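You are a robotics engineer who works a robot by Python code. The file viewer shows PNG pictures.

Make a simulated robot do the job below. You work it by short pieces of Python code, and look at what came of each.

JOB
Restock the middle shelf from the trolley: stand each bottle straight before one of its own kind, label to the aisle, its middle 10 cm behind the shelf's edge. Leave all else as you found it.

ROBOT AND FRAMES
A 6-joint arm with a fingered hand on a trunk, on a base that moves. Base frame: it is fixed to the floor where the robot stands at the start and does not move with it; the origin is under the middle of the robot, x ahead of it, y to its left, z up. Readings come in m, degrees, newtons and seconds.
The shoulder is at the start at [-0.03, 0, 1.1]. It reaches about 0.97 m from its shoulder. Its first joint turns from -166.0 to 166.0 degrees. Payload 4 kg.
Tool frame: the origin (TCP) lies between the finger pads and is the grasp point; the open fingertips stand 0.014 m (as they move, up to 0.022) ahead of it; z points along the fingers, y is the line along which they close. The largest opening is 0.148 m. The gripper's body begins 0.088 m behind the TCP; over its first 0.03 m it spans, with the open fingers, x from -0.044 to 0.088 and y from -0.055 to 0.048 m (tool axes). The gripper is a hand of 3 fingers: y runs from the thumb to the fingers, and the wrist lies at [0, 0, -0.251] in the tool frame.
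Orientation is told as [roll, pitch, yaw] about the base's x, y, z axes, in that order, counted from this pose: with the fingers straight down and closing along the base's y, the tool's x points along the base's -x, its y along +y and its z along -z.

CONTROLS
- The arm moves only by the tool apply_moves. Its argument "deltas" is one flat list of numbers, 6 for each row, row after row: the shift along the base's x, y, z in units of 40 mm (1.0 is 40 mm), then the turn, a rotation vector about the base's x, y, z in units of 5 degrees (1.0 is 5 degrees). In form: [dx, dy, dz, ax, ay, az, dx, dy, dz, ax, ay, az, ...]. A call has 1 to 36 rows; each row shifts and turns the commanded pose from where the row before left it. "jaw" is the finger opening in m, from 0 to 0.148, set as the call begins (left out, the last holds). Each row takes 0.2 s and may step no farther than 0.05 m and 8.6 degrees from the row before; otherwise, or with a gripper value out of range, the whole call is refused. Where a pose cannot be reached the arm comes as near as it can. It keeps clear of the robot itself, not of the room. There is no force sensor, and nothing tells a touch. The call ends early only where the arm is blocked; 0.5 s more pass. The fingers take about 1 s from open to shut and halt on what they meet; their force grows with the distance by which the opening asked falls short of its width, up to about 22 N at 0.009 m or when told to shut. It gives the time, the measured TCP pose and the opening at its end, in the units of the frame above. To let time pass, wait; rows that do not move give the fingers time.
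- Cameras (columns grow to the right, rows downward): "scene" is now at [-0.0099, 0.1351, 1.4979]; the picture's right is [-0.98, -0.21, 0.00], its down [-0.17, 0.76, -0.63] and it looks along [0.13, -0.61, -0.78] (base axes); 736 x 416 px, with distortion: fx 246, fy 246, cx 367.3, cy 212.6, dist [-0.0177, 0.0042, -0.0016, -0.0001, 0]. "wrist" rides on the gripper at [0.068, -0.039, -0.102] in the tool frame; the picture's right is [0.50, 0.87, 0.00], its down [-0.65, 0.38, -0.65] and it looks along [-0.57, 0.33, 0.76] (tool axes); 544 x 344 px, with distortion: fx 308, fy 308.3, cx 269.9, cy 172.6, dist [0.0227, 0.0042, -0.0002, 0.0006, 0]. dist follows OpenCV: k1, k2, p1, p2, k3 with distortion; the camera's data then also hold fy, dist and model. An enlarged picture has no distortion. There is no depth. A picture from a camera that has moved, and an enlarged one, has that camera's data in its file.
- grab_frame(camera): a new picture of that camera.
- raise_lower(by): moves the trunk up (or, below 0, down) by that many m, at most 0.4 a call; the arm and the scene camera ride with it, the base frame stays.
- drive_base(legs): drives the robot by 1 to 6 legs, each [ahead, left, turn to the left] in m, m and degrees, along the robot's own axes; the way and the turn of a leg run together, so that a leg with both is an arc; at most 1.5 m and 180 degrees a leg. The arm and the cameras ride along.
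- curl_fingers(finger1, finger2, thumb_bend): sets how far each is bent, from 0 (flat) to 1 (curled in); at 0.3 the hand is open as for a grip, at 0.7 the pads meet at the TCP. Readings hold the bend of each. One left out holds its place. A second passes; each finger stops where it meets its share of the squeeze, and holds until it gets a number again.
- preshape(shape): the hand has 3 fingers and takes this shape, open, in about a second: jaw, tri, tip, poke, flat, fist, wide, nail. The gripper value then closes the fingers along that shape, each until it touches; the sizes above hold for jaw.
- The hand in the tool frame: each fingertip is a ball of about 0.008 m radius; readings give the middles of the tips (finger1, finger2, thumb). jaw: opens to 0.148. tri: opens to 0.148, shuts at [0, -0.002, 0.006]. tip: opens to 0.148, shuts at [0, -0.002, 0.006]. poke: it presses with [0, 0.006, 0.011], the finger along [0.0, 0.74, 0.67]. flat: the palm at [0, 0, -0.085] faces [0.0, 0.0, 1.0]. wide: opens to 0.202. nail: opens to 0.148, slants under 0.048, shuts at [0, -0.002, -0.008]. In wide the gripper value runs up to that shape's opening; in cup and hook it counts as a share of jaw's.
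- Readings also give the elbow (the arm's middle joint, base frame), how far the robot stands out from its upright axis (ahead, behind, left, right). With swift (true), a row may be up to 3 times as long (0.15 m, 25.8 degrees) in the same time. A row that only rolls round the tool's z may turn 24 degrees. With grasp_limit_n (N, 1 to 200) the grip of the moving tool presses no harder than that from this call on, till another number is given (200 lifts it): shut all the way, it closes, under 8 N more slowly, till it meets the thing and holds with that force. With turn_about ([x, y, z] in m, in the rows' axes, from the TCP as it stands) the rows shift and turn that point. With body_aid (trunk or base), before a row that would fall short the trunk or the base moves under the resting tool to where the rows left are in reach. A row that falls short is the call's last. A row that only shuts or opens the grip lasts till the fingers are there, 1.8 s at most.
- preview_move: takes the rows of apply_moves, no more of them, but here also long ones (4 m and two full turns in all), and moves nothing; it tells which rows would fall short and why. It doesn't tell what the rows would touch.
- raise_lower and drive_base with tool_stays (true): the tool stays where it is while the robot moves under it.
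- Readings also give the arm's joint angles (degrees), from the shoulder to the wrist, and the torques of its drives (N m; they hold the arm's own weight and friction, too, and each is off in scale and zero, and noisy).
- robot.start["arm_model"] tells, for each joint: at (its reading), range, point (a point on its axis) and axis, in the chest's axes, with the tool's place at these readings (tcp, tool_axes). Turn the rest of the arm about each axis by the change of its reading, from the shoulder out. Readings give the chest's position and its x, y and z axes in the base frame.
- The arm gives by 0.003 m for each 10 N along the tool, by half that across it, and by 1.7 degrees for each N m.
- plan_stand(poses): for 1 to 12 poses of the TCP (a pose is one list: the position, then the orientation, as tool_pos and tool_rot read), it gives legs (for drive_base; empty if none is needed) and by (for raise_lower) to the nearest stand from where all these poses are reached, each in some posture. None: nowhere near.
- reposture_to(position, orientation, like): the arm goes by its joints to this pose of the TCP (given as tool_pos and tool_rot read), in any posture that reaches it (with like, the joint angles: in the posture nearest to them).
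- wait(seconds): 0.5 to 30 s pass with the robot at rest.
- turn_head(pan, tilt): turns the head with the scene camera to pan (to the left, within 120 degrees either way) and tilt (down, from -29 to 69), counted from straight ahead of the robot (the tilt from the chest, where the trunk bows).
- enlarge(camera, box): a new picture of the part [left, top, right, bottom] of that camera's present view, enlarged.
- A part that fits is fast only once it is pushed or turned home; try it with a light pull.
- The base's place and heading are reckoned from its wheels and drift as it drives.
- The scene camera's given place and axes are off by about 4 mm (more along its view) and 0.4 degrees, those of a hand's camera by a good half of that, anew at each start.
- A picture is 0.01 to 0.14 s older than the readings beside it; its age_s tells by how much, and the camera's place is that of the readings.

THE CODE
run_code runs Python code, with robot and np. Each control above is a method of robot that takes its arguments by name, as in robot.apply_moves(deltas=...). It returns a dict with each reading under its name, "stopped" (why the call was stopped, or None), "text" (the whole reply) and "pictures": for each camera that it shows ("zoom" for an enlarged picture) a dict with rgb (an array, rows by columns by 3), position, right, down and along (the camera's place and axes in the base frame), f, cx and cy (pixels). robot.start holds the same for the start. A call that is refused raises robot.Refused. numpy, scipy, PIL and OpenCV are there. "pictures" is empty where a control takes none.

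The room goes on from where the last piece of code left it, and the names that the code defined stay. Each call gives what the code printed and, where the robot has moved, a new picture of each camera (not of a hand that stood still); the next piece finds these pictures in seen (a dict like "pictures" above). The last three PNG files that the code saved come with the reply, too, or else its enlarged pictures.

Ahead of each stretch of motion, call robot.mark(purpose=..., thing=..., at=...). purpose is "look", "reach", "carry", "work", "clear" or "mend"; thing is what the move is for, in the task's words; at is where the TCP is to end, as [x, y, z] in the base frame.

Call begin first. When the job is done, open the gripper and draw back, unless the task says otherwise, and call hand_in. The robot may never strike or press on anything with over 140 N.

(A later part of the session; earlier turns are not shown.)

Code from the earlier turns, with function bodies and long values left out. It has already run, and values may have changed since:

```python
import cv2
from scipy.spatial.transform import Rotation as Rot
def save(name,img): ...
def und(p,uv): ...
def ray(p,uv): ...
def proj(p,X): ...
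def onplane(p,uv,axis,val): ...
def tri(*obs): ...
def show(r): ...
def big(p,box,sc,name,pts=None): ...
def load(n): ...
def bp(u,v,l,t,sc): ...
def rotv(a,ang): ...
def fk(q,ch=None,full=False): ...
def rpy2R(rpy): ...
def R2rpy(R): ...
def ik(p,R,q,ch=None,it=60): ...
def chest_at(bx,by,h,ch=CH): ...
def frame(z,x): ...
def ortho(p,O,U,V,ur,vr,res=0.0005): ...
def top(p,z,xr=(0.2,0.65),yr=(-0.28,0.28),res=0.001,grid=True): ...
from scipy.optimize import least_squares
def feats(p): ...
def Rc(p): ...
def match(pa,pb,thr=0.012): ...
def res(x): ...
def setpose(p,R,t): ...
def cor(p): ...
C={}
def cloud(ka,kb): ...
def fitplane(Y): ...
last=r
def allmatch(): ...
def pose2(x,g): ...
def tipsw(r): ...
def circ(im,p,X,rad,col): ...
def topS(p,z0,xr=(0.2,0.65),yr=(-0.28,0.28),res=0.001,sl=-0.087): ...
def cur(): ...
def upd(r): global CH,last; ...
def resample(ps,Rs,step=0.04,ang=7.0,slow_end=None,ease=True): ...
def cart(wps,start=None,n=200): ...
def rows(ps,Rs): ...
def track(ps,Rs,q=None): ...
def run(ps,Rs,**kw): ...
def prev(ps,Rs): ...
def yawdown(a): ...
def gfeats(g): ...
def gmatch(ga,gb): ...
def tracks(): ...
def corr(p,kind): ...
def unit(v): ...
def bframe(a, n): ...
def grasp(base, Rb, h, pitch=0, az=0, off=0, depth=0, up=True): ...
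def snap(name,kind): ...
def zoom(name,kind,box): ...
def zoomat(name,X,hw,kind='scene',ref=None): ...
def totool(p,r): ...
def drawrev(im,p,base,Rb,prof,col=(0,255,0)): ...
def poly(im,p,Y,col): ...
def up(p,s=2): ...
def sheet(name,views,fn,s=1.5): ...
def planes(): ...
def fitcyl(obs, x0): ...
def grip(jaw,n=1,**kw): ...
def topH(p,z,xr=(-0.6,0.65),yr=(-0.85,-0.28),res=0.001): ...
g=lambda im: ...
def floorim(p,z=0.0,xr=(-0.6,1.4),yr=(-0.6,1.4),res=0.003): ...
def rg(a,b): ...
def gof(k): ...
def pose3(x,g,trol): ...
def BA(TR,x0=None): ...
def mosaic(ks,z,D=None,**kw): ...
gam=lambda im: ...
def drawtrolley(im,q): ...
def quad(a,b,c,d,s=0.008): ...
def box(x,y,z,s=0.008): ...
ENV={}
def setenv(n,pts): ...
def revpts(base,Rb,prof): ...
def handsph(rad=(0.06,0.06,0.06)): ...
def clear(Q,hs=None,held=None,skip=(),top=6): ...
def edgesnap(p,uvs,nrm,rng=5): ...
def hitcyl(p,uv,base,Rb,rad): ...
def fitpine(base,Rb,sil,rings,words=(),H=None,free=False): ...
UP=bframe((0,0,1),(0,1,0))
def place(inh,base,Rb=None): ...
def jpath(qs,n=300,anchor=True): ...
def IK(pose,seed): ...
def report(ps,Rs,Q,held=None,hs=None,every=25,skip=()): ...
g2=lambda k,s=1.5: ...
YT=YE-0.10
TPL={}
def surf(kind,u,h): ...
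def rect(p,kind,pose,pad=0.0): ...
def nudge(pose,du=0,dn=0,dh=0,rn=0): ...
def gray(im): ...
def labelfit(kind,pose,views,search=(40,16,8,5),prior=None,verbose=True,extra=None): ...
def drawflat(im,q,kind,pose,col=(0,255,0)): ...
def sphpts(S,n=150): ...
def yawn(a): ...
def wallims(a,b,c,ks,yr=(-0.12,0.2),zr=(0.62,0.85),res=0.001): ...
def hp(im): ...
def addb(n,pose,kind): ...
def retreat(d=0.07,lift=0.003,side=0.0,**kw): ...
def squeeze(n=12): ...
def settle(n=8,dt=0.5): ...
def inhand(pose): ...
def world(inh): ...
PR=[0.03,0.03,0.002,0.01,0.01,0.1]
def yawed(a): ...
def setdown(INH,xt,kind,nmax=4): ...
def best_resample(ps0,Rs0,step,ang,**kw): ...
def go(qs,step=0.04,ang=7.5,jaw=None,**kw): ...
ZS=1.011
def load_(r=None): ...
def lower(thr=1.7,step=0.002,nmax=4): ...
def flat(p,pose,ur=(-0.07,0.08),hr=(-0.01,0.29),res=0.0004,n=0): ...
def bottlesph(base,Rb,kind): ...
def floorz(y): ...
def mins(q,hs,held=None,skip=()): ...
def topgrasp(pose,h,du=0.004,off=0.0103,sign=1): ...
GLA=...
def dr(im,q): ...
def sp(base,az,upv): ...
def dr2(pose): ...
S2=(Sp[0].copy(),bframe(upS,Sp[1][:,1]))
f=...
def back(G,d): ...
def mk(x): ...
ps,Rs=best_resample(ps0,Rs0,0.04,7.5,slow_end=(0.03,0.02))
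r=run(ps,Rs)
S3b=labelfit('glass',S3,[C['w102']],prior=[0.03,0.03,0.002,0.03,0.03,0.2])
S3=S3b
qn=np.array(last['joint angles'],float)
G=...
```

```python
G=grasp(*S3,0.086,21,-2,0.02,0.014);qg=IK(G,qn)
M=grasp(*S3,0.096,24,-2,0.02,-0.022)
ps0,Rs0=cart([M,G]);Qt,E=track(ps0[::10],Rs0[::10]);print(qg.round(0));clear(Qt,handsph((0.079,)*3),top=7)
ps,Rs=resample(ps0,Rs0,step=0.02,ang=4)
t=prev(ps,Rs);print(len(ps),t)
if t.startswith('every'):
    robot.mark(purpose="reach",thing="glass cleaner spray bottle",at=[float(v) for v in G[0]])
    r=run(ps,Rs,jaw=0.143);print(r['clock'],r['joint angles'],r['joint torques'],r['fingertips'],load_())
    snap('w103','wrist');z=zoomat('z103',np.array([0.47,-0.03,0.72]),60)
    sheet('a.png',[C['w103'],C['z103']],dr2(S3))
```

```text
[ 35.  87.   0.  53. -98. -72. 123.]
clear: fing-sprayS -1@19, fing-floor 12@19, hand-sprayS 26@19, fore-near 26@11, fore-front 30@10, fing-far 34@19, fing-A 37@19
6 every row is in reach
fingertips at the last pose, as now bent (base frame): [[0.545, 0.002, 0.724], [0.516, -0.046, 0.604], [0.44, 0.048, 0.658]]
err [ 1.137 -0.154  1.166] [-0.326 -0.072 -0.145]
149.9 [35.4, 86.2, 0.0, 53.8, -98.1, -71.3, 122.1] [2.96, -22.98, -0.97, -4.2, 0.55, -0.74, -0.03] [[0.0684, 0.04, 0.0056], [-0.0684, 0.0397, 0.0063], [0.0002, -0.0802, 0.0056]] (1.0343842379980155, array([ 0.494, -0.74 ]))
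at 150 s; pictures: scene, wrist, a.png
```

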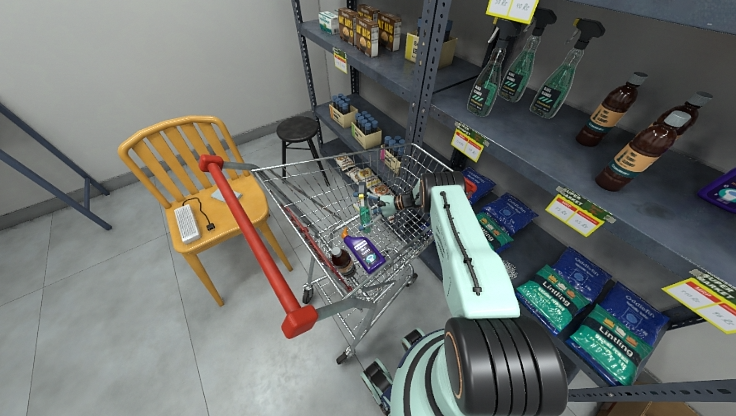

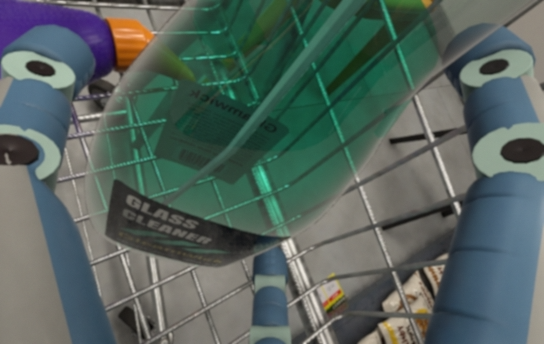

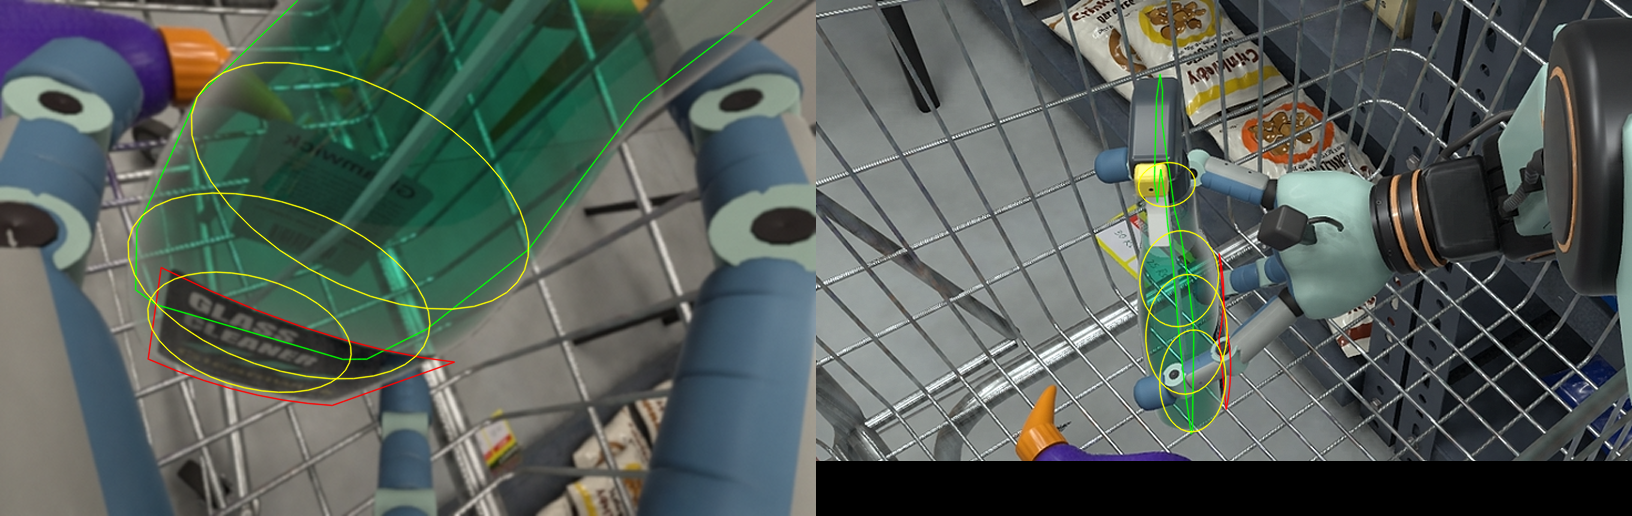

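```python
r=squeeze()
snap('w104','wrist');z=zoomat('z104',np.array([0.47,-0.03,0.72]),60)
S4=labelfit('glass',S3,[C['w104']],prior=[0.03,0.03,0.01,0.1,0.1,0.2])
sheet('a.png',[C['w104'],C['z104']],dr2(S4))
print(inhand(S4),load_())
```

```text
154.8 [[0.0142, 0.0134, 0.0031], [-0.0383, 0.0317, 0.0061], [-0.0002, -0.0601, 0.0048]] [0.65, 0.48, 0.44] 0.0767
155.3 [[0.0142, 0.0134, 0.0031], [-0.0371, 0.0308, 0.0065], [-0.0004, -0.0608, 0.0051]] [0.65, 0.48, 0.44] 0.0767
too few [1]
(array([-0.087, -0.021,  0.02 ]), array([[-0.006, -0.365,  0.931],
       [-0.999,  0.039,  0.008],
       [-0.039, -0.93 , -0.365]])) (-0.11960209481595244, array([ 0.496, -0.737]))
at 155 s; pictures: scene, wrist, a.png
```

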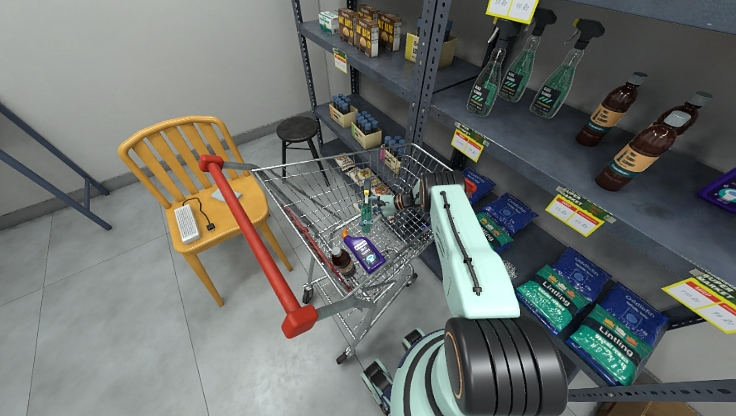

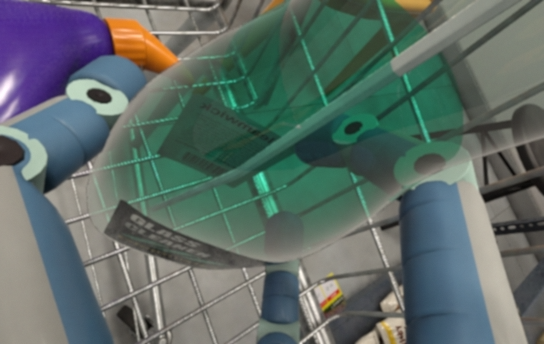

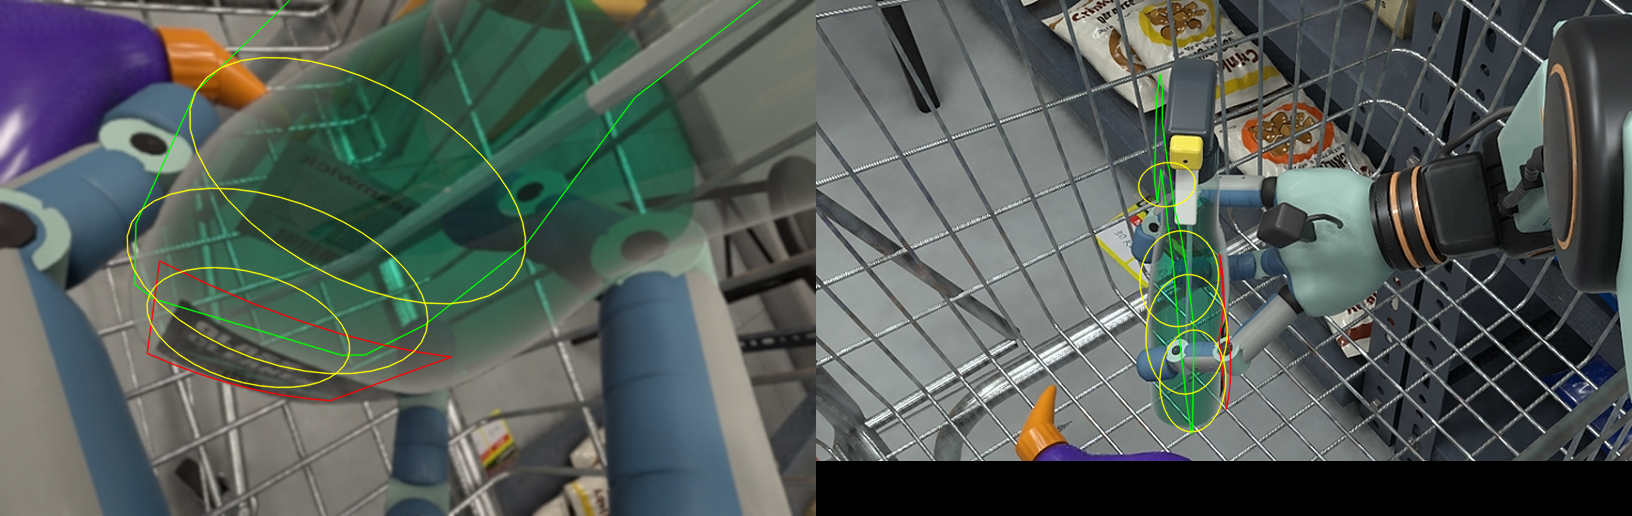

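```python
def tilt(pose,ax,ang,about):
    a=pose[1]@np.array(ax,float);Rr=Rot.from_rotvec(a*np.radians(ang)).as_matrix();c=pose[0]+pose[1]@np.array(about,float)
    return (c+Rr@(pose[0]-c),Rr@pose[1])
for ang in (-6,-8,-10):
    g=tilt(S3,[1,0,0],ang,[0,0.02,0])
    s_=labelfit('glass',g,[C['w104']],prior=[0.01,0.01,0.005,0.1,0.1,0.2])
g=tilt(S3,[1,0,0],-7.5,[0,0.02,0])
z=zoomat('z104b',np.array([0.47,-0.02,0.72]),36)
sheet('a.png',[C['w104'],C['z104']],dr2(g))
zoom('wz104','wrist',[60,120,330,290])
save('b.png',C['wz104']['rgb'])
save('c.png',cv2.resize(C['z104']['rgb'],None,fx=2,fy=2,interpolation=cv2.INTER_CUBIC))
print(last['joint torques'],last['tool_pos'])
```

```text
too few [1]
too few [0]
too few [0]
[3.22, -20.64, -0.87, -2.14, -0.22, -0.02, 0.06] [0.4969, -0.003, 0.6668]
at 155 s; pictures: a.png, b.png, c.png
```

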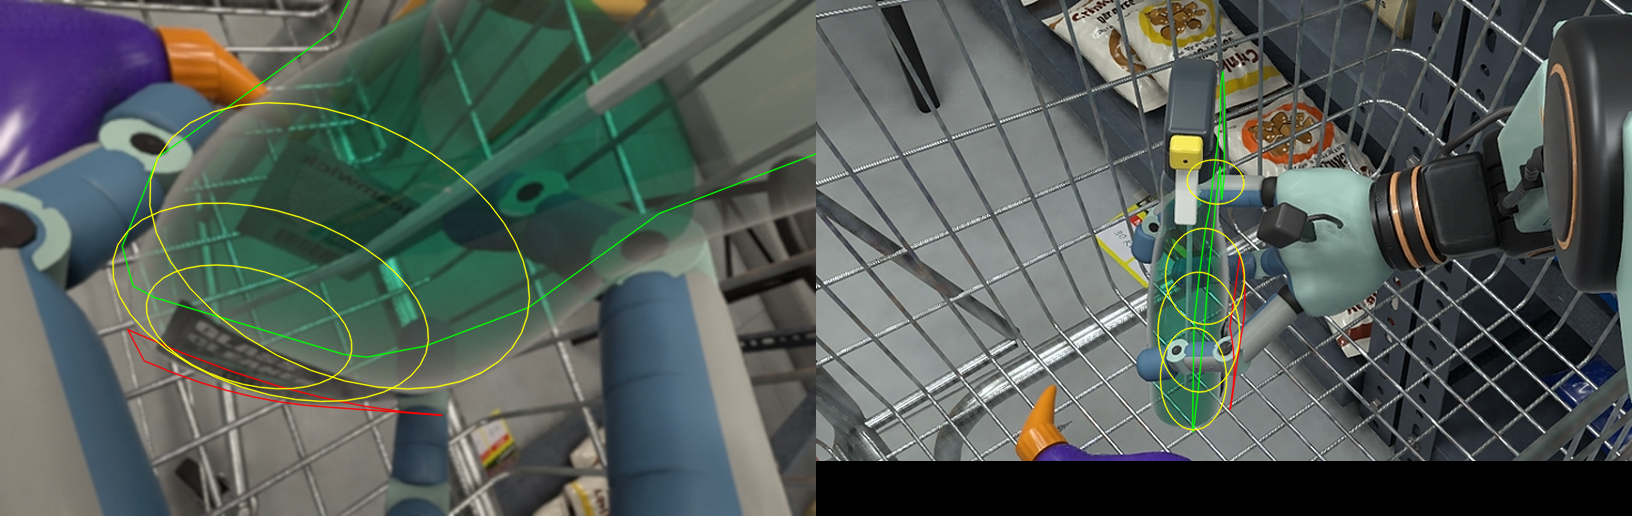

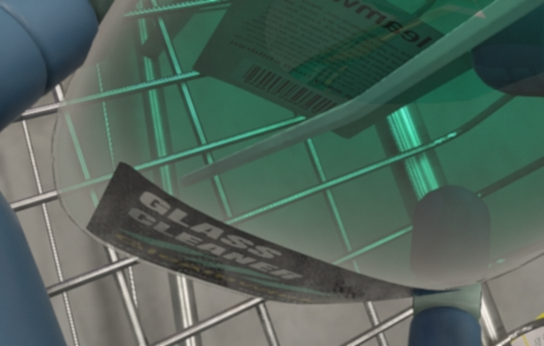

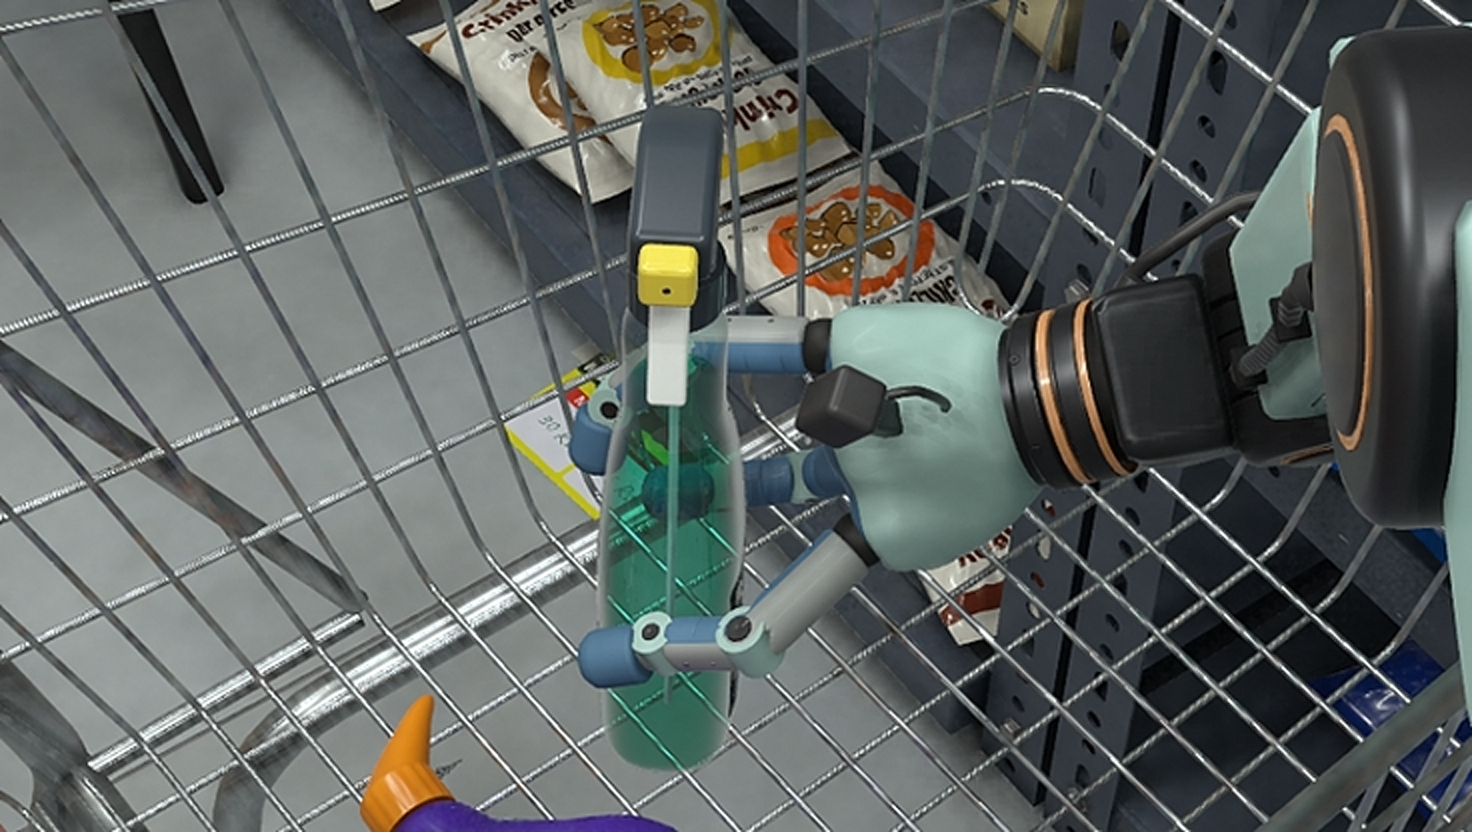

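```python
p0,R0c=cur()
robot.mark(purpose="carry",thing="glass cleaner spray bottle",at=[0.275,-0.46,1.095])
ps,Rs=resample(*cart([(p0+[-0.002,0,0.05],R0c)]),step=0.014)
r=run(ps,Rs);print(r['clock'],r['fingertips'],r['bend'],r['finger_gap'],load_())
r=settle(4);print(load_())
snap('w105','wrist');z=zoomat('z105',np.array([0.47,-0.03,0.76]),60)
zoom('wz105','wrist',[60,120,330,290])
save('c.png',cv2.resize(C['z105']['rgb'],None,fx=2,fy=2,interpolation=cv2.INTER_CUBIC))
save('b.png',C['wz105']['rgb'])
```

```text
err [ 1.3 -0.1 -1.3] [ 0.193 -0.067 -0.01 ]
156.7 [[0.009, 0.0081, 0.0017], [-0.0418, 0.0277, 0.0066], [0.0003, -0.06, 0.0048]] [0.7, 0.47, 0.44] 0.0758 (2.349582263884924, array([ 0.476, -0.755]))
157.2 [[0.01, 0.0084, 0.0022], [-0.0418, 0.0277, 0.0066], [0.0003, -0.06, 0.0048]] [0.7, 0.47, 0.44] 0.0752
157.7 [[0.0096, 0.0067, 0.0009], [-0.0418, 0.0277, 0.0066], [0.0003, -0.06, 0.0048]] [0.69, 0.47, 0.44] 0.0753
(2.2774304516643586, array([ 0.476, -0.755]))
at 158 s; pictures: scene, wrist, c.png, b.png
```

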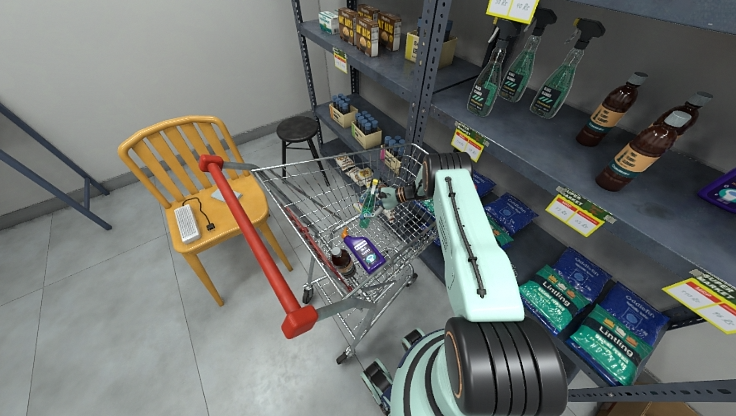

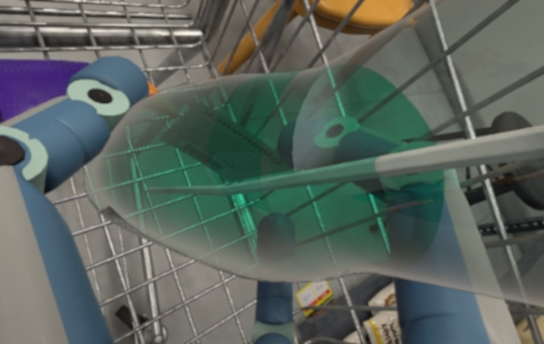

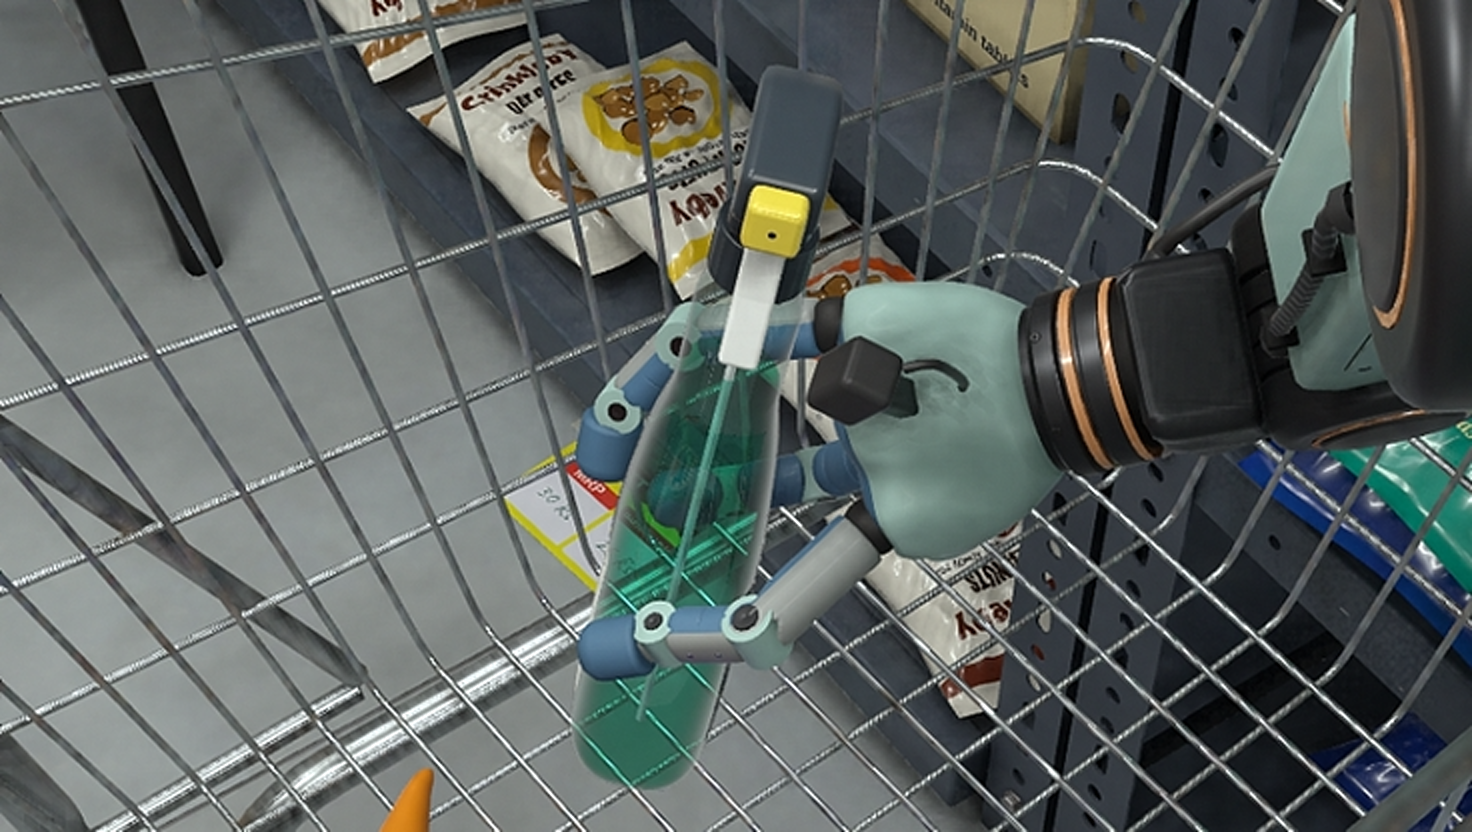

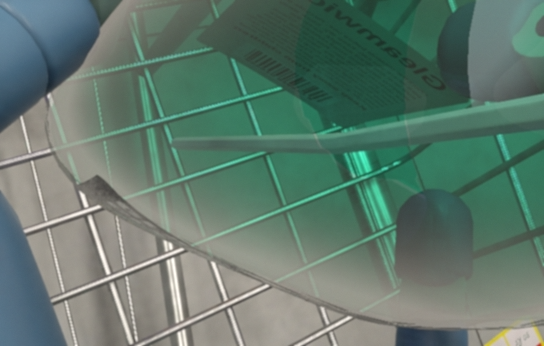

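```python
def crop(p,box,s,g=1.0):
    im=p['rgb'][box[1]:box[3],box[0]:box[2]];im=cv2.resize(im,None,fx=s,fy=s,interpolation=cv2.INTER_CUBIC)
    im=(255*(im/255.)**g).astype(np.uint8).copy()
    for u in range((box[0]//20+1)*20,box[2],20):
        x=int((u-box[0]+0.5)*s);cv2.line(im,(x,0),(x,8),(255,255,0),1);cv2.putText(im,str(u),(x-12,20),0,0.4,(255,255,0),1)
    for v in range((box[1]//20+1)*20,box[3],20):
        y=int((v-box[1]+0.5)*s);cv2.line(im,(0,y),(8,y),(255,255,0),1);cv2.putText(im,str(v),(10,y+4),0,0.4,(255,255,0),1)
    return im
save('a.png',np.hstack([crop(C['w103'],[80,60,320,280],3.2,0.6),crop(C['w105'],[80,60,320,280],3.2,0.6)]))
save('b.png',np.hstack([crop(C['z103'],[240,20,440,410],2.5,0.8),crop(C['z105'],[260,20,460,410],2.5,0.8)]))
print(GLA,TPL['glass']['u'],TPL['glass']['h'])
```

```text
[[-0.038  0.   ]
 [-0.045  0.01 ]
 [-0.045  0.06 ]
 [-0.036  0.12 ]
 [-0.021  0.16 ]
 [-0.02   0.2  ]
 [-0.016  0.21 ]
 [-0.016  0.245]
 [-0.037  0.248]
 [-0.035  0.263]
 [-0.005  0.277]
 [ 0.037  0.275]
 [ 0.05   0.274]
 [ 0.05   0.257]
 [ 0.018  0.245]
 [ 0.016  0.21 ]
 [ 0.02   0.2  ]
 [ 0.021  0.16 ]
 [ 0.036  0.12 ]
 [ 0.045  0.06 ]
 [ 0.045  0.01 ]
 [ 0.038  0.   ]
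 [-0.038  0.   ]] (-0.032, 0.032) (0.018, 0.1)
at 158 s; pictures: a.png, b.png
```

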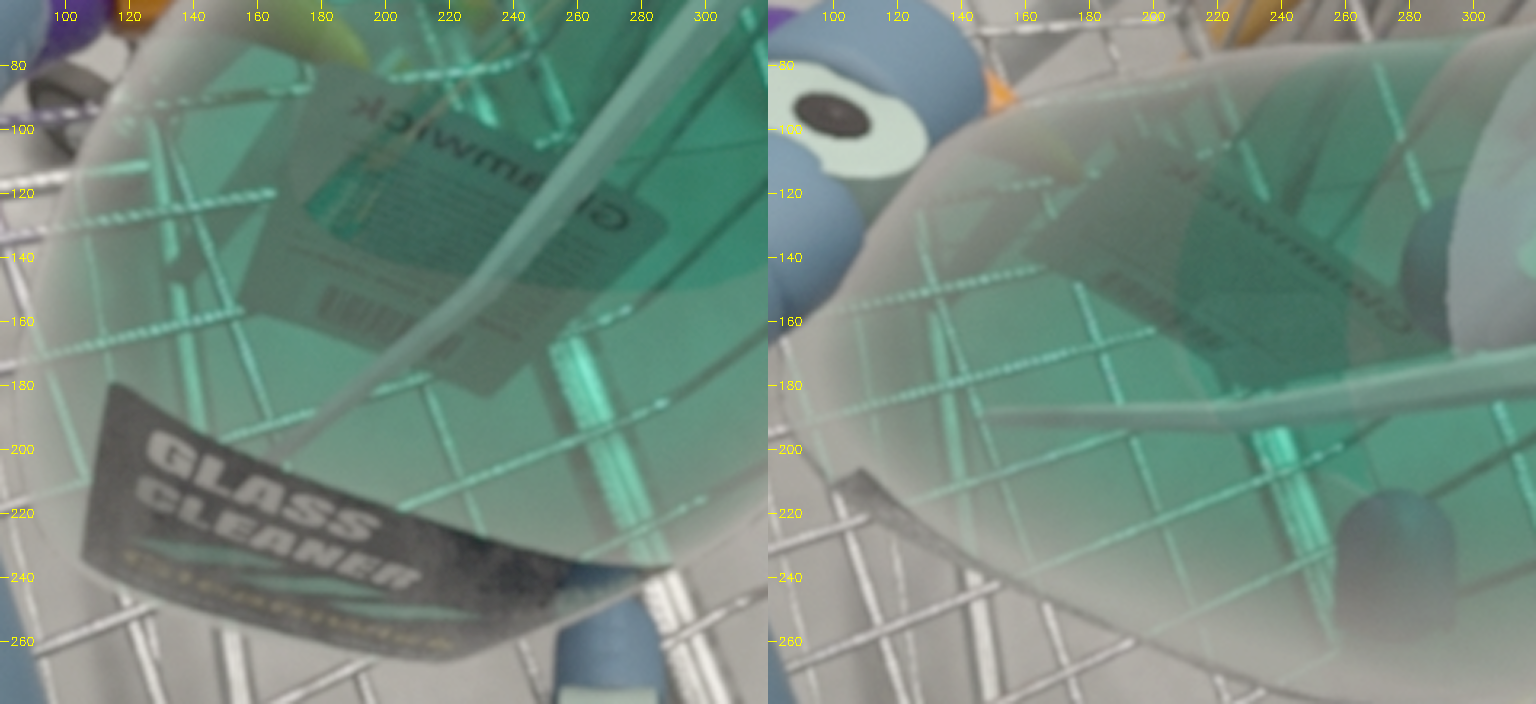

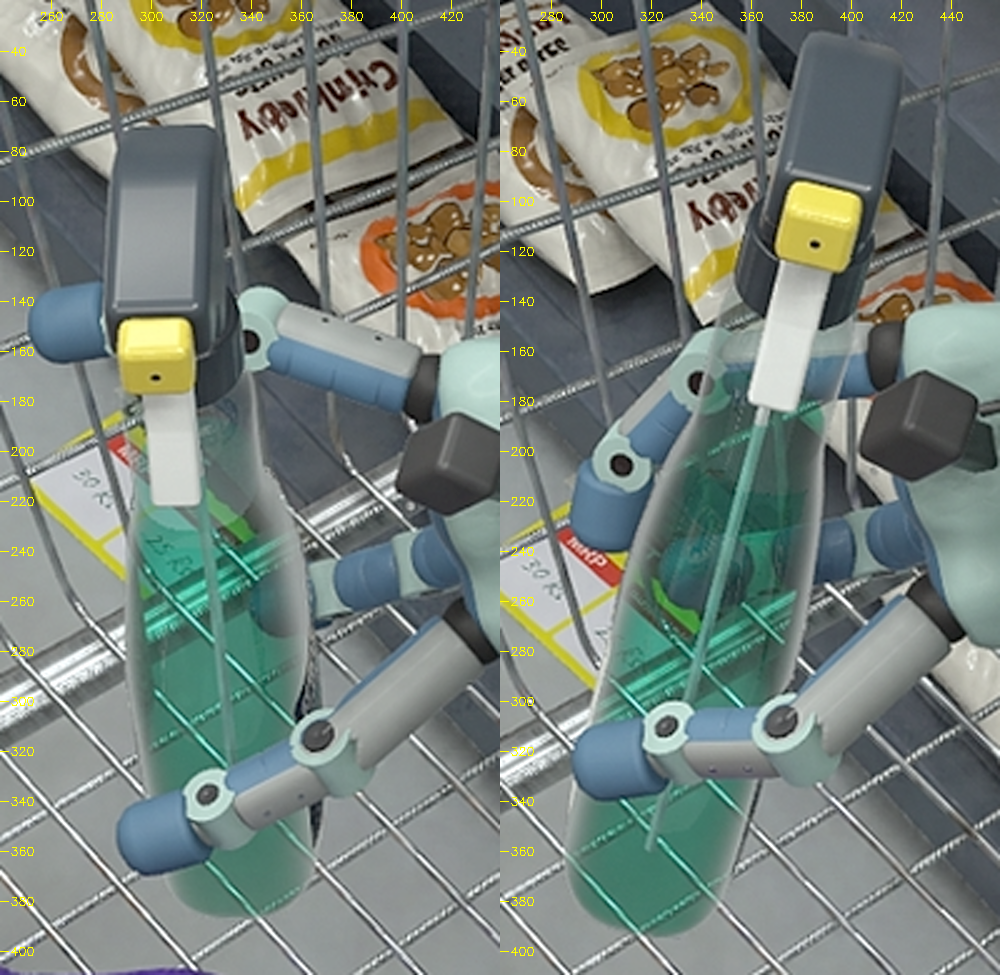

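```python
def tob(pose,p,uv,n=0.0):
    o,d=ray(p,uv);o=pose[1].T@(o-pose[0]);d=pose[1].T@d;return o+d*(n-o[1])/d[1]
def tou(pose,p,uv,u):
    o,d=ray(p,uv);o=pose[1].T@(o-pose[0]);d=pose[1].T@d;return o+d*(u-o[0])/d[0]
print('back',[tob(S3,C['w103'],uv,-0.021) for uv in [(178.9,78.9),(290.4,128.9),(232,185.1),(153.6,154.2)]])
print('front',[tob(S3,C['w103'],uv,0.019) for uv in [(114.2,178.3),(104.5,233.9)]],surf('glass',np.array([0.03]),np.array([0.09])))
print('bend',tob(S3,C['w103'],(225.8,150.8)))
print('hole',tou(S3,C['z103'],(301.5,170.3),0.05),'trig',tou(S3,C['z103'],(309.5,220.7),0.045),'headback',tou(S3,C['z103'],(306.3,69.9),-0.036))
```

```text
back [array([ 0.025, -0.021,  0.098]), array([-0.021, -0.021,  0.099]), array([-0.022, -0.021,  0.033]), array([ 0.023, -0.021,  0.036])]
front [array([0.031, 0.019, 0.091]), array([0.031, 0.019, 0.013])] [[0.03  0.023 0.09 ]]
bend [0.002 0.    0.099]
hole [ 0.05  -0.002  0.268] trig [ 0.045 -0.003  0.213] headback [-0.036 -0.003  0.259]
at 158 s; pictures: none, as the robot has not moved
```

```python
LM=dict(bTL=(0.024,-0.021,0.098),bTR=(-0.022,-0.021,0.099),bBR=(-0.022,-0.021,0.034),bBL=(0.023,-0.021,0.036),fTL=(0.031,0.019,0.091),fBL=(0.031,0.019,0.013),bend=(0.002,0,0.099),hole=(0.05,0,0.268),trig=(0.045,0,0.213),hback=(-0.036,0,0.259))
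def lmfit(pose,obs,prior=(0.02,)*3+(0.3,)*3,extra=None):
    X=np.array([LM[n] if isinstance(n,str) else n for n,p,uv,s in obs]);O=np.array([ray(p,uv)[0] for n,p,uv,s in obs]);D=np.array([ray(p,uv)[1] for n,p,uv,s in obs]);W=np.array([1/s for *_,s in obs])
    cen=np.array([0,0,0.08])
    def un(x):
        R=pose[1]@Rot.from_rotvec(x[3:]).as_matrix();return pose[0]+pose[1]@cen+x[:3]-R@cen,R
    def ff(x):
        b,R=un(x);return np.r_[(np.cross(b+X@R.T-O,D)*1e3*W[:,None]).ravel(),x/np.array(prior),extra(b,R) if extra else []]
    s=least_squares(ff,np.zeros(6),x_scale=[0.001]*3+[0.02]*3);b,R=un(s.x)
    print('res mm',np.linalg.norm(np.cross(b+X@R.T-O,D),axis=1).round(4)*1e3,'\nbase',b,'up',R[:,2],'normal',R[:,1]);return b,R
wz,zz=C['wz105'],C['z105']
obs=[('bBL',wz,(195,37),1),('bBR',wz,(335,121),1),('bTR',wz,(455,88),1),('fTL',wz,(96,175),1),('fBL',wz,(77,188),1),('bend',wz,(325,145),1.5),
     ('hole',zz,(385.5,117.1),2),('trig',zz,(368.7,182.7),3),('hback',zz,(399.5,34.3),3)]
S5=lmfit(tilt((S3[0]+[0,0,0.05],S3[1]),[1,0,0],-20,[0,0,0.06]),obs)
INH=inhand(S5);print(INH)
sheet('a.png',[C['w105'],C['z105']],dr2(S5))
p0,R0c=cur()
for t_ in last['fingertips']: print('tip in bottle',S5[1].T@(p0+R0c@np.array(t_)-S5[0]))
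print('palm',S5[1].T@(p0+R0c@np.array([0.03,-0.02,-0.085])-S5[0]),'cam',S5[1].T@(p0+R0c@np.array([0.068,-0.039,-0.102])-S5[0]))
T=place(INH,(0.275,YT,ZS));print(T)
```

```text
res mm [2.9 0.4 2.2 1.3 1.8 2.2 2.9 2.7 3.9] 
base [0.472 0.005 0.623] up [-0.031 -0.172  0.985] normal [-0.631 -0.76  -0.153]
(array([-0.086, -0.029,  0.031]), array([[ 0.134, -0.556,  0.821],
       [-0.99 , -0.044,  0.132],
       [-0.038, -0.83 , -0.556]]))
tip in bottle [-0.022 -0.029  0.1  ]
tip in bottle [-0.049 -0.006  0.057]
tip in bottle [ 0.043 -0.025  0.081]
palm [0.011 0.032 0.161] cam [0.035 0.026 0.199]
(array([ 0.259, -0.479,  1.103]), array([[ 0.134, -0.99 , -0.038],
       [-0.556, -0.044, -0.83 ],
       [ 0.821,  0.132, -0.556]]))
at 158 s; pictures: a.png
```

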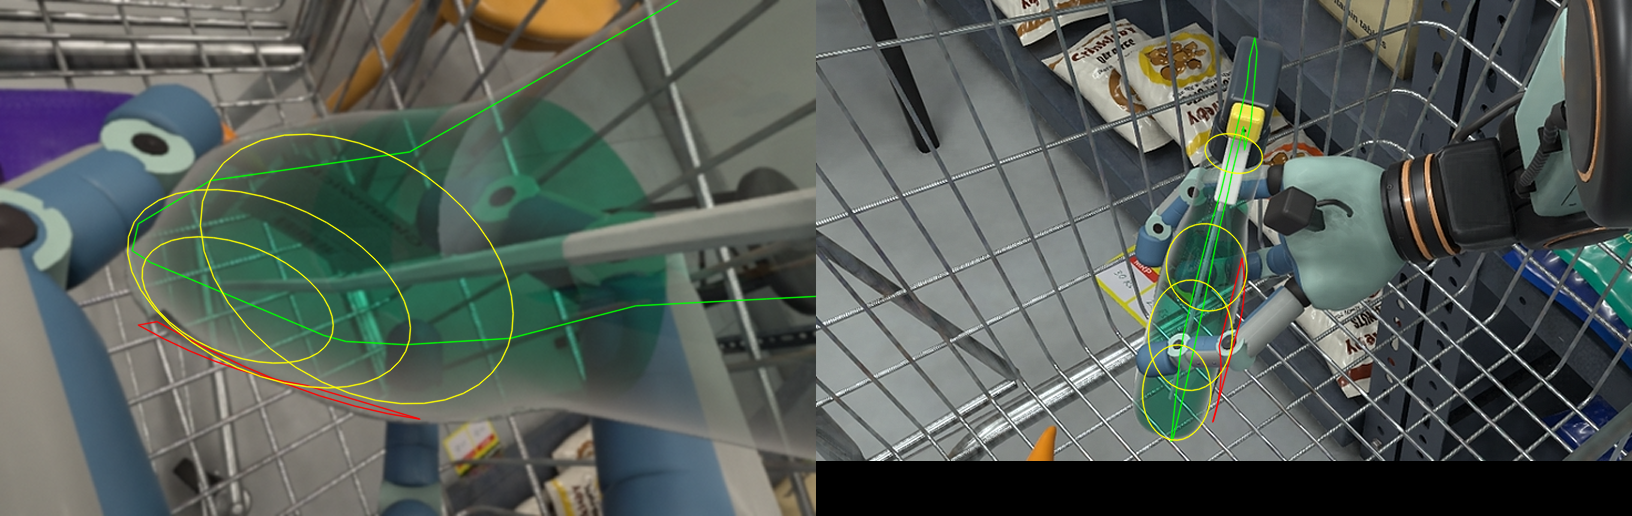

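```python
held=bottlesph(*INH,'glass')
if 'sprayS' in ENV: del ENV['sprayS']
hsH=handsph((0.015,0.05,0.06))
qn=np.array(last['joint angles'],float)
def lean(yaw,t): return yawed(yaw)@Rot.from_rotvec([np.radians(t),0,0]).as_matrix()
way=[((0.47,0.0,0.72),lean(138,-6)),((0.47,-0.03,0.82),lean(112,2)),((0.45,-0.09,0.90),lean(78,8)),((0.39,-0.17,0.975),lean(45,8)),((0.31,-0.25,1.03),lean(15,3)),((0.255,-0.315,ZS+0.028),UP),((0.252,-0.36,ZS+0.02),UP),((0.275,YT,ZS),UP)]
q=qn;QW=[]
for b,Rb in way:
    T=place(INH,b,Rb)
    # walk there in small steps to stay on the branch
    ps_,Rs_=cart([T],start=fk(q),n=25);Qt,E=track(ps_,Rs_,q);q=Qt[-1];QW.append(q)
    print(q.round(0),E.max().round(4),abs(Qt[:,5]).min().round(0),f(mins(q,hsH,held)))
print(ENV['stock'].data[abs(ENV['stock'].data[:,0]-0.275)<0.05][:,1].max())
```

```text
[ 36.  60.   0.  83. -95. -66. 115.] 0.0 66.0 fore-near 76, fing-far 78, bottle-far 80, bottle-A 108
[ 34.  39.   0. 102. -79. -45. 121.] 0.0 45.0 fing-far 86, bottle-far 94, upper-far inf, upper-front inf
[ 32.  25.   0. 108. -63. -17. 135.] 0.0 17.0 bottle-far 124, fing-far 131, upper-far inf, upper-front inf
[ 34.  16.   0. 108. 104.  -7. -11.] 0.0 3.0 fing-board 136, bottle-board 142, bottle-upper 147, fing-posts 180
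[ 38.  12.   0. 107. 110. -29.  -1.] 0.0 7.0 bottle-upper 72, bottle-board 82, fing-board 103, fing-upper 124
[ 43.  15.   0. 103. 110. -37.   5.] 0.0 29.0 bottle-upper 28, bottle-board 39, hand-upper 70, fing-board 80
[ 47.  20.   0.  98. 111. -34.   1.] 0.0 34.0 bottle-upper 4, bottle-board 16, hand-upper 53, fing-board 64
[ 52.  34.   0.  77. 120. -33. -12.] 0.0 33.0 bottle-board -4, fing-glass1 43, fing-board 44, fore-upper 46
-0.6099999999999998
at 158 s; pictures: none, as the robot has not moved
```

```python
def bpose(q,inh=None):
    inh=inh or INH;x,R=fk(q);return x+R@inh[0],R@inh[1]
def wp(j5,j6,t,seed,wt=1.0,inh=None):
    def ff(x):
        q=np.r_[x[0],x[1],0,x[2],j5,j6,x[3]];b,R=bpose(q,inh);return np.r_[(b-t)*100,R[:2,2]*57*0.5*wt]
    s=least_squares(ff,np.array(seed)[[0,1,3,6]]);return np.r_[s.x[0],s.x[1],0,s.x[2],j5,j6,s.x[3]]
def desc(q,inh=None):
    b,R=bpose(q,inh);return '%s base %s tilt %.0f az %.0f'%(q.round(0),b,np.degrees(np.arccos(R[2,2])),np.degrees(np.arctan2(R[1,1],R[0,1]))%360)
q=QW[0];mids=[]
for j5,j6,t in [(-70,-42,(0.45,0.0,0.79)),(-35,-28,(0.44,-0.04,0.83)),(0,-22,(0.43,-0.09,0.87)),(35,-22,(0.41,-0.14,0.91)),(70,-27,(0.37,-0.19,0.96)),(95,-33,(0.31,-0.245,1.01))]:
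    q=wp(j5,j6,np.array(t),q);mids.append(q);print(desc(q),f(mins(q,hsH,held)))
```

```text
[ 31.  39.   0. 108. -70. -42. 115.] base [ 0.456 -0.001  0.794] tilt 4 az 200 fing-far 93, bottle-far 106, fore-near 113, hand-near 135
[ 28.  30.   0. 115. -35. -28. 105.] base [ 0.447 -0.043  0.838] tilt 5 az 172 fing-far 114, bottle-far 123, fing-near 175, upper-far inf
[ 28.  25.   0. 117.   0. -22.  86.] base [ 0.434 -0.092  0.876] tilt 3 az 152 fing-far 131, bottle-far 132, fing-near 174, upper-far inf
[ 28.  21.   0. 117.  35. -22.  62.] base [ 0.411 -0.141  0.912] tilt 1 az 136 bottle-far 160, fing-board 165, fing-near 168, fing-far 174
[ 30.  16.   0. 116.  70. -27.  37.] base [ 0.369 -0.189  0.959] tilt 0 az 119 fing-board 125, bottle-board 132, bottle-near 156, bottle-upper 166
[ 35.  13.   0. 112.  95. -33.  18.] base [ 0.31  -0.244  1.009] tilt 1 az 103 bottle-board 84, fing-board 101, bottle-upper 101, fing-upper 152
at 158 s; pictures: none, as the robot has not moved
```

```python
qpre=IK(place(INH,(0.256,-0.315,ZS+0.026),UP),QW[5])
qs=[qn,QW[0]]+mids+[qpre]
ps0,Rs0,Q=jpath(qs);clear(Q[::4],hsH,held)
for q in Q[::30]: print(desc(q))
r=go(qs,step=0.03,ang=6.0,slow_end=(0.03,0.015))
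print(r['bend'],load_())
```

```text
clear: bottle-A 31@0, bottle-upper 36@74, bottle-floor 40@0, bottle-board 40@74, fore-near 52@0, fore-front 63@0
[ 36.  78.   0.  64. -98. -72. 120.] base [0.47  0.006 0.622] tilt 10 az 230
[ 36.  59.   0.  84. -94. -66. 115.] base [0.469 0.    0.724] tilt 6 az 227
[ 33.  44.   0. 102. -80. -50. 115.] base [0.461 0.004 0.776] tilt 1 az 210
[ 30.  35.   0. 111. -60. -37. 113.] base [ 0.454 -0.011  0.809] tilt 5 az 190
[ 28.  30.   0. 115. -36. -28. 105.] base [ 0.447 -0.042  0.837] tilt 5 az 172
[ 28.  26.   0. 117.  -7. -22.  90.] base [ 0.435 -0.082  0.867] tilt 4 az 156
[ 28.  22.   0. 117.  25. -22.  69.] base [ 0.421 -0.129  0.903] tilt 1 az 141
[ 29.  18.   0. 116.  56. -24.  48.] base [ 0.391 -0.168  0.938] tilt nan az 126
[ 31.  15.   0. 115.  80. -29.  30.] base [ 0.35  -0.207  0.977] tilt 1 az 113
[ 36.  13.   0. 111.  98. -34.  16.] base [ 0.301 -0.252  1.012] tilt 0 az 101
32 in reach
err [-1.246 -0.209 -1.721] [-0.123 -0.193  0.053]
164.3 [43.5, 15.0, 0.0, 103.7, 108.8, -37.1, 6.1] planned [ 43.  15.   0. 103. 110. -37.   5.] [2.38, -19.14, -1.2, -8.56, -1.15, -0.58, 0.09] [[0.0093, 0.0071, 0.0017], [-0.041, 0.027, 0.0056], [0.0003, -0.06, 0.0048]]
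[0.7, 0.48, 0.45] (2.424185951396996, array([-0.485, -0.216]))
at 164 s; pictures: scene, wrist
```

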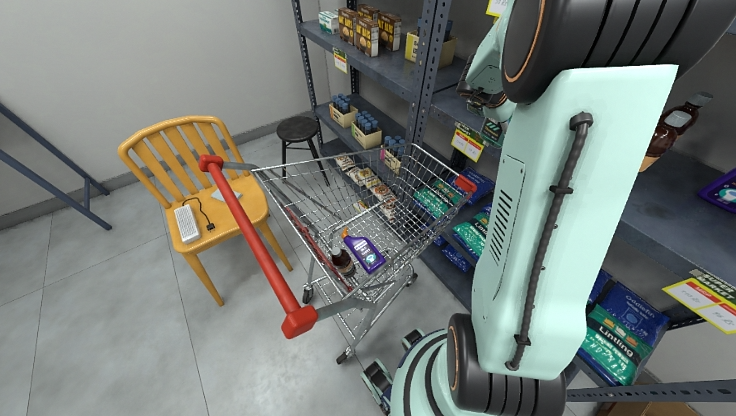

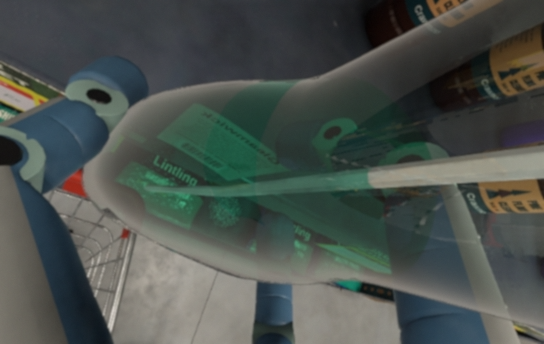

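```python
snap('w106','wrist');zoom('wz106','wrist',[60,60,380,290])
S6=world(INH)
zoomat('z106',S6[0]+[0,0,0.1],70)
sheet('a.png',[C['w106'],C['z106']],dr2(S6))
save('b.png',cv2.resize(gam(C['wz106']['rgb'],0.6) if True else 0,None,fx=2.5,fy=2.5,interpolation=cv2.INTER_CUBIC))
save('c.png',cv2.resize(C['z106']['rgb'],None,fx=2,fy=2,interpolation=cv2.INTER_CUBIC))
```

```text
Traceback (most recent call last):
  File "code120", line 6, in <module>
    save('b.png',cv2.resize(gam(C['wz106']['rgb'],0.6) if True else 0,None,fx=2.5,fy=2.5,interpolation=cv2.INTER_CUBIC))
                            ~~~^^^^^^^^^^^^^^^^^^^^^^^
TypeError: <lambda>() takes 1 positional argument but 2 were given
at 164 s; pictures: a.png
```

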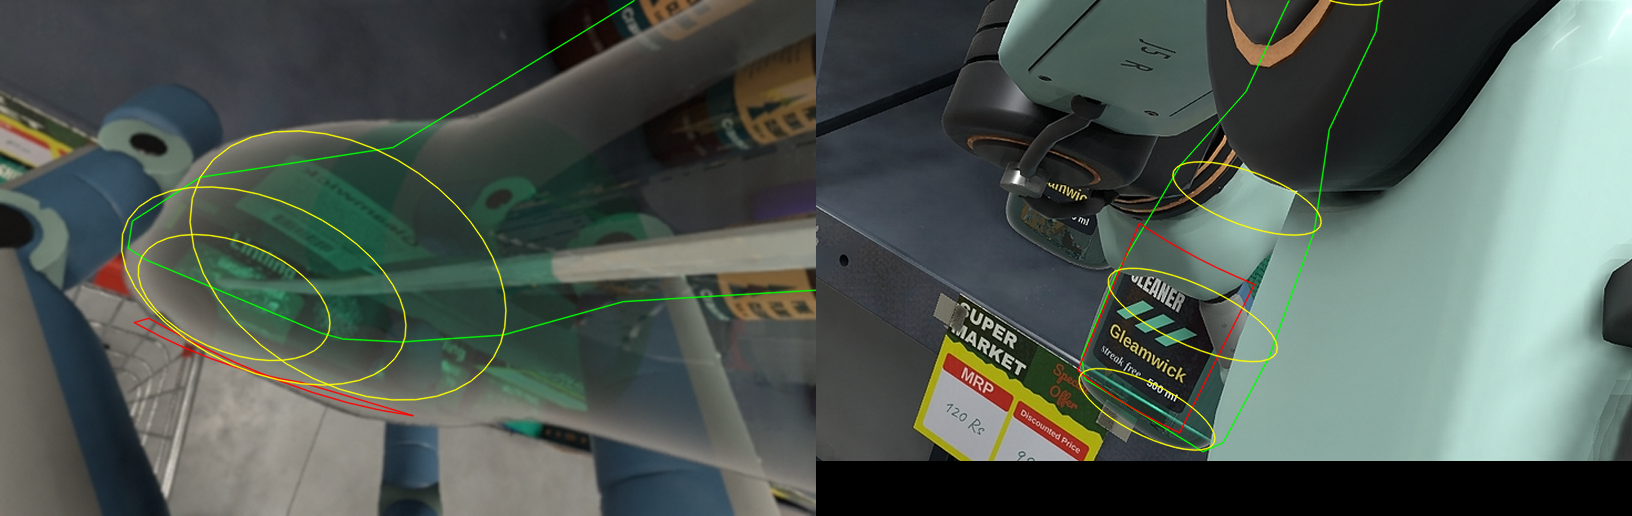

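```python
g06=lambda im,g=0.6:(255*(im/255.)**g).astype(np.uint8)
save('b.png',cv2.resize(g06(C['wz106']['rgb']),None,fx=2.5,fy=2.5,interpolation=cv2.INTER_CUBIC))
zoomat('z106b',S6[0]+[0,0,0.04],36)
save('c.png',cv2.resize(g06(C['z106b']['rgb'],0.8),None,fx=2,fy=2,interpolation=cv2.INTER_CUBIC))
S7=labelfit('glass',S6,[C['z106b']],prior=[0.005,0.005,0.005,0.08,0.08,0.08])
print(S6)
```

```text
glass n [43] med mm 0.10 base [ 0.255 -0.32   1.038] up [-0.017  0.031  0.999] normal [ 0.077  0.997 -0.03 ]
(array([ 0.255, -0.315,  1.035]), array([[ 1.   , -0.001, -0.003],
       [ 0.001,  1.   ,  0.002],
       [ 0.003, -0.002,  1.   ]]))
at 164 s; pictures: b.png, c.png
```

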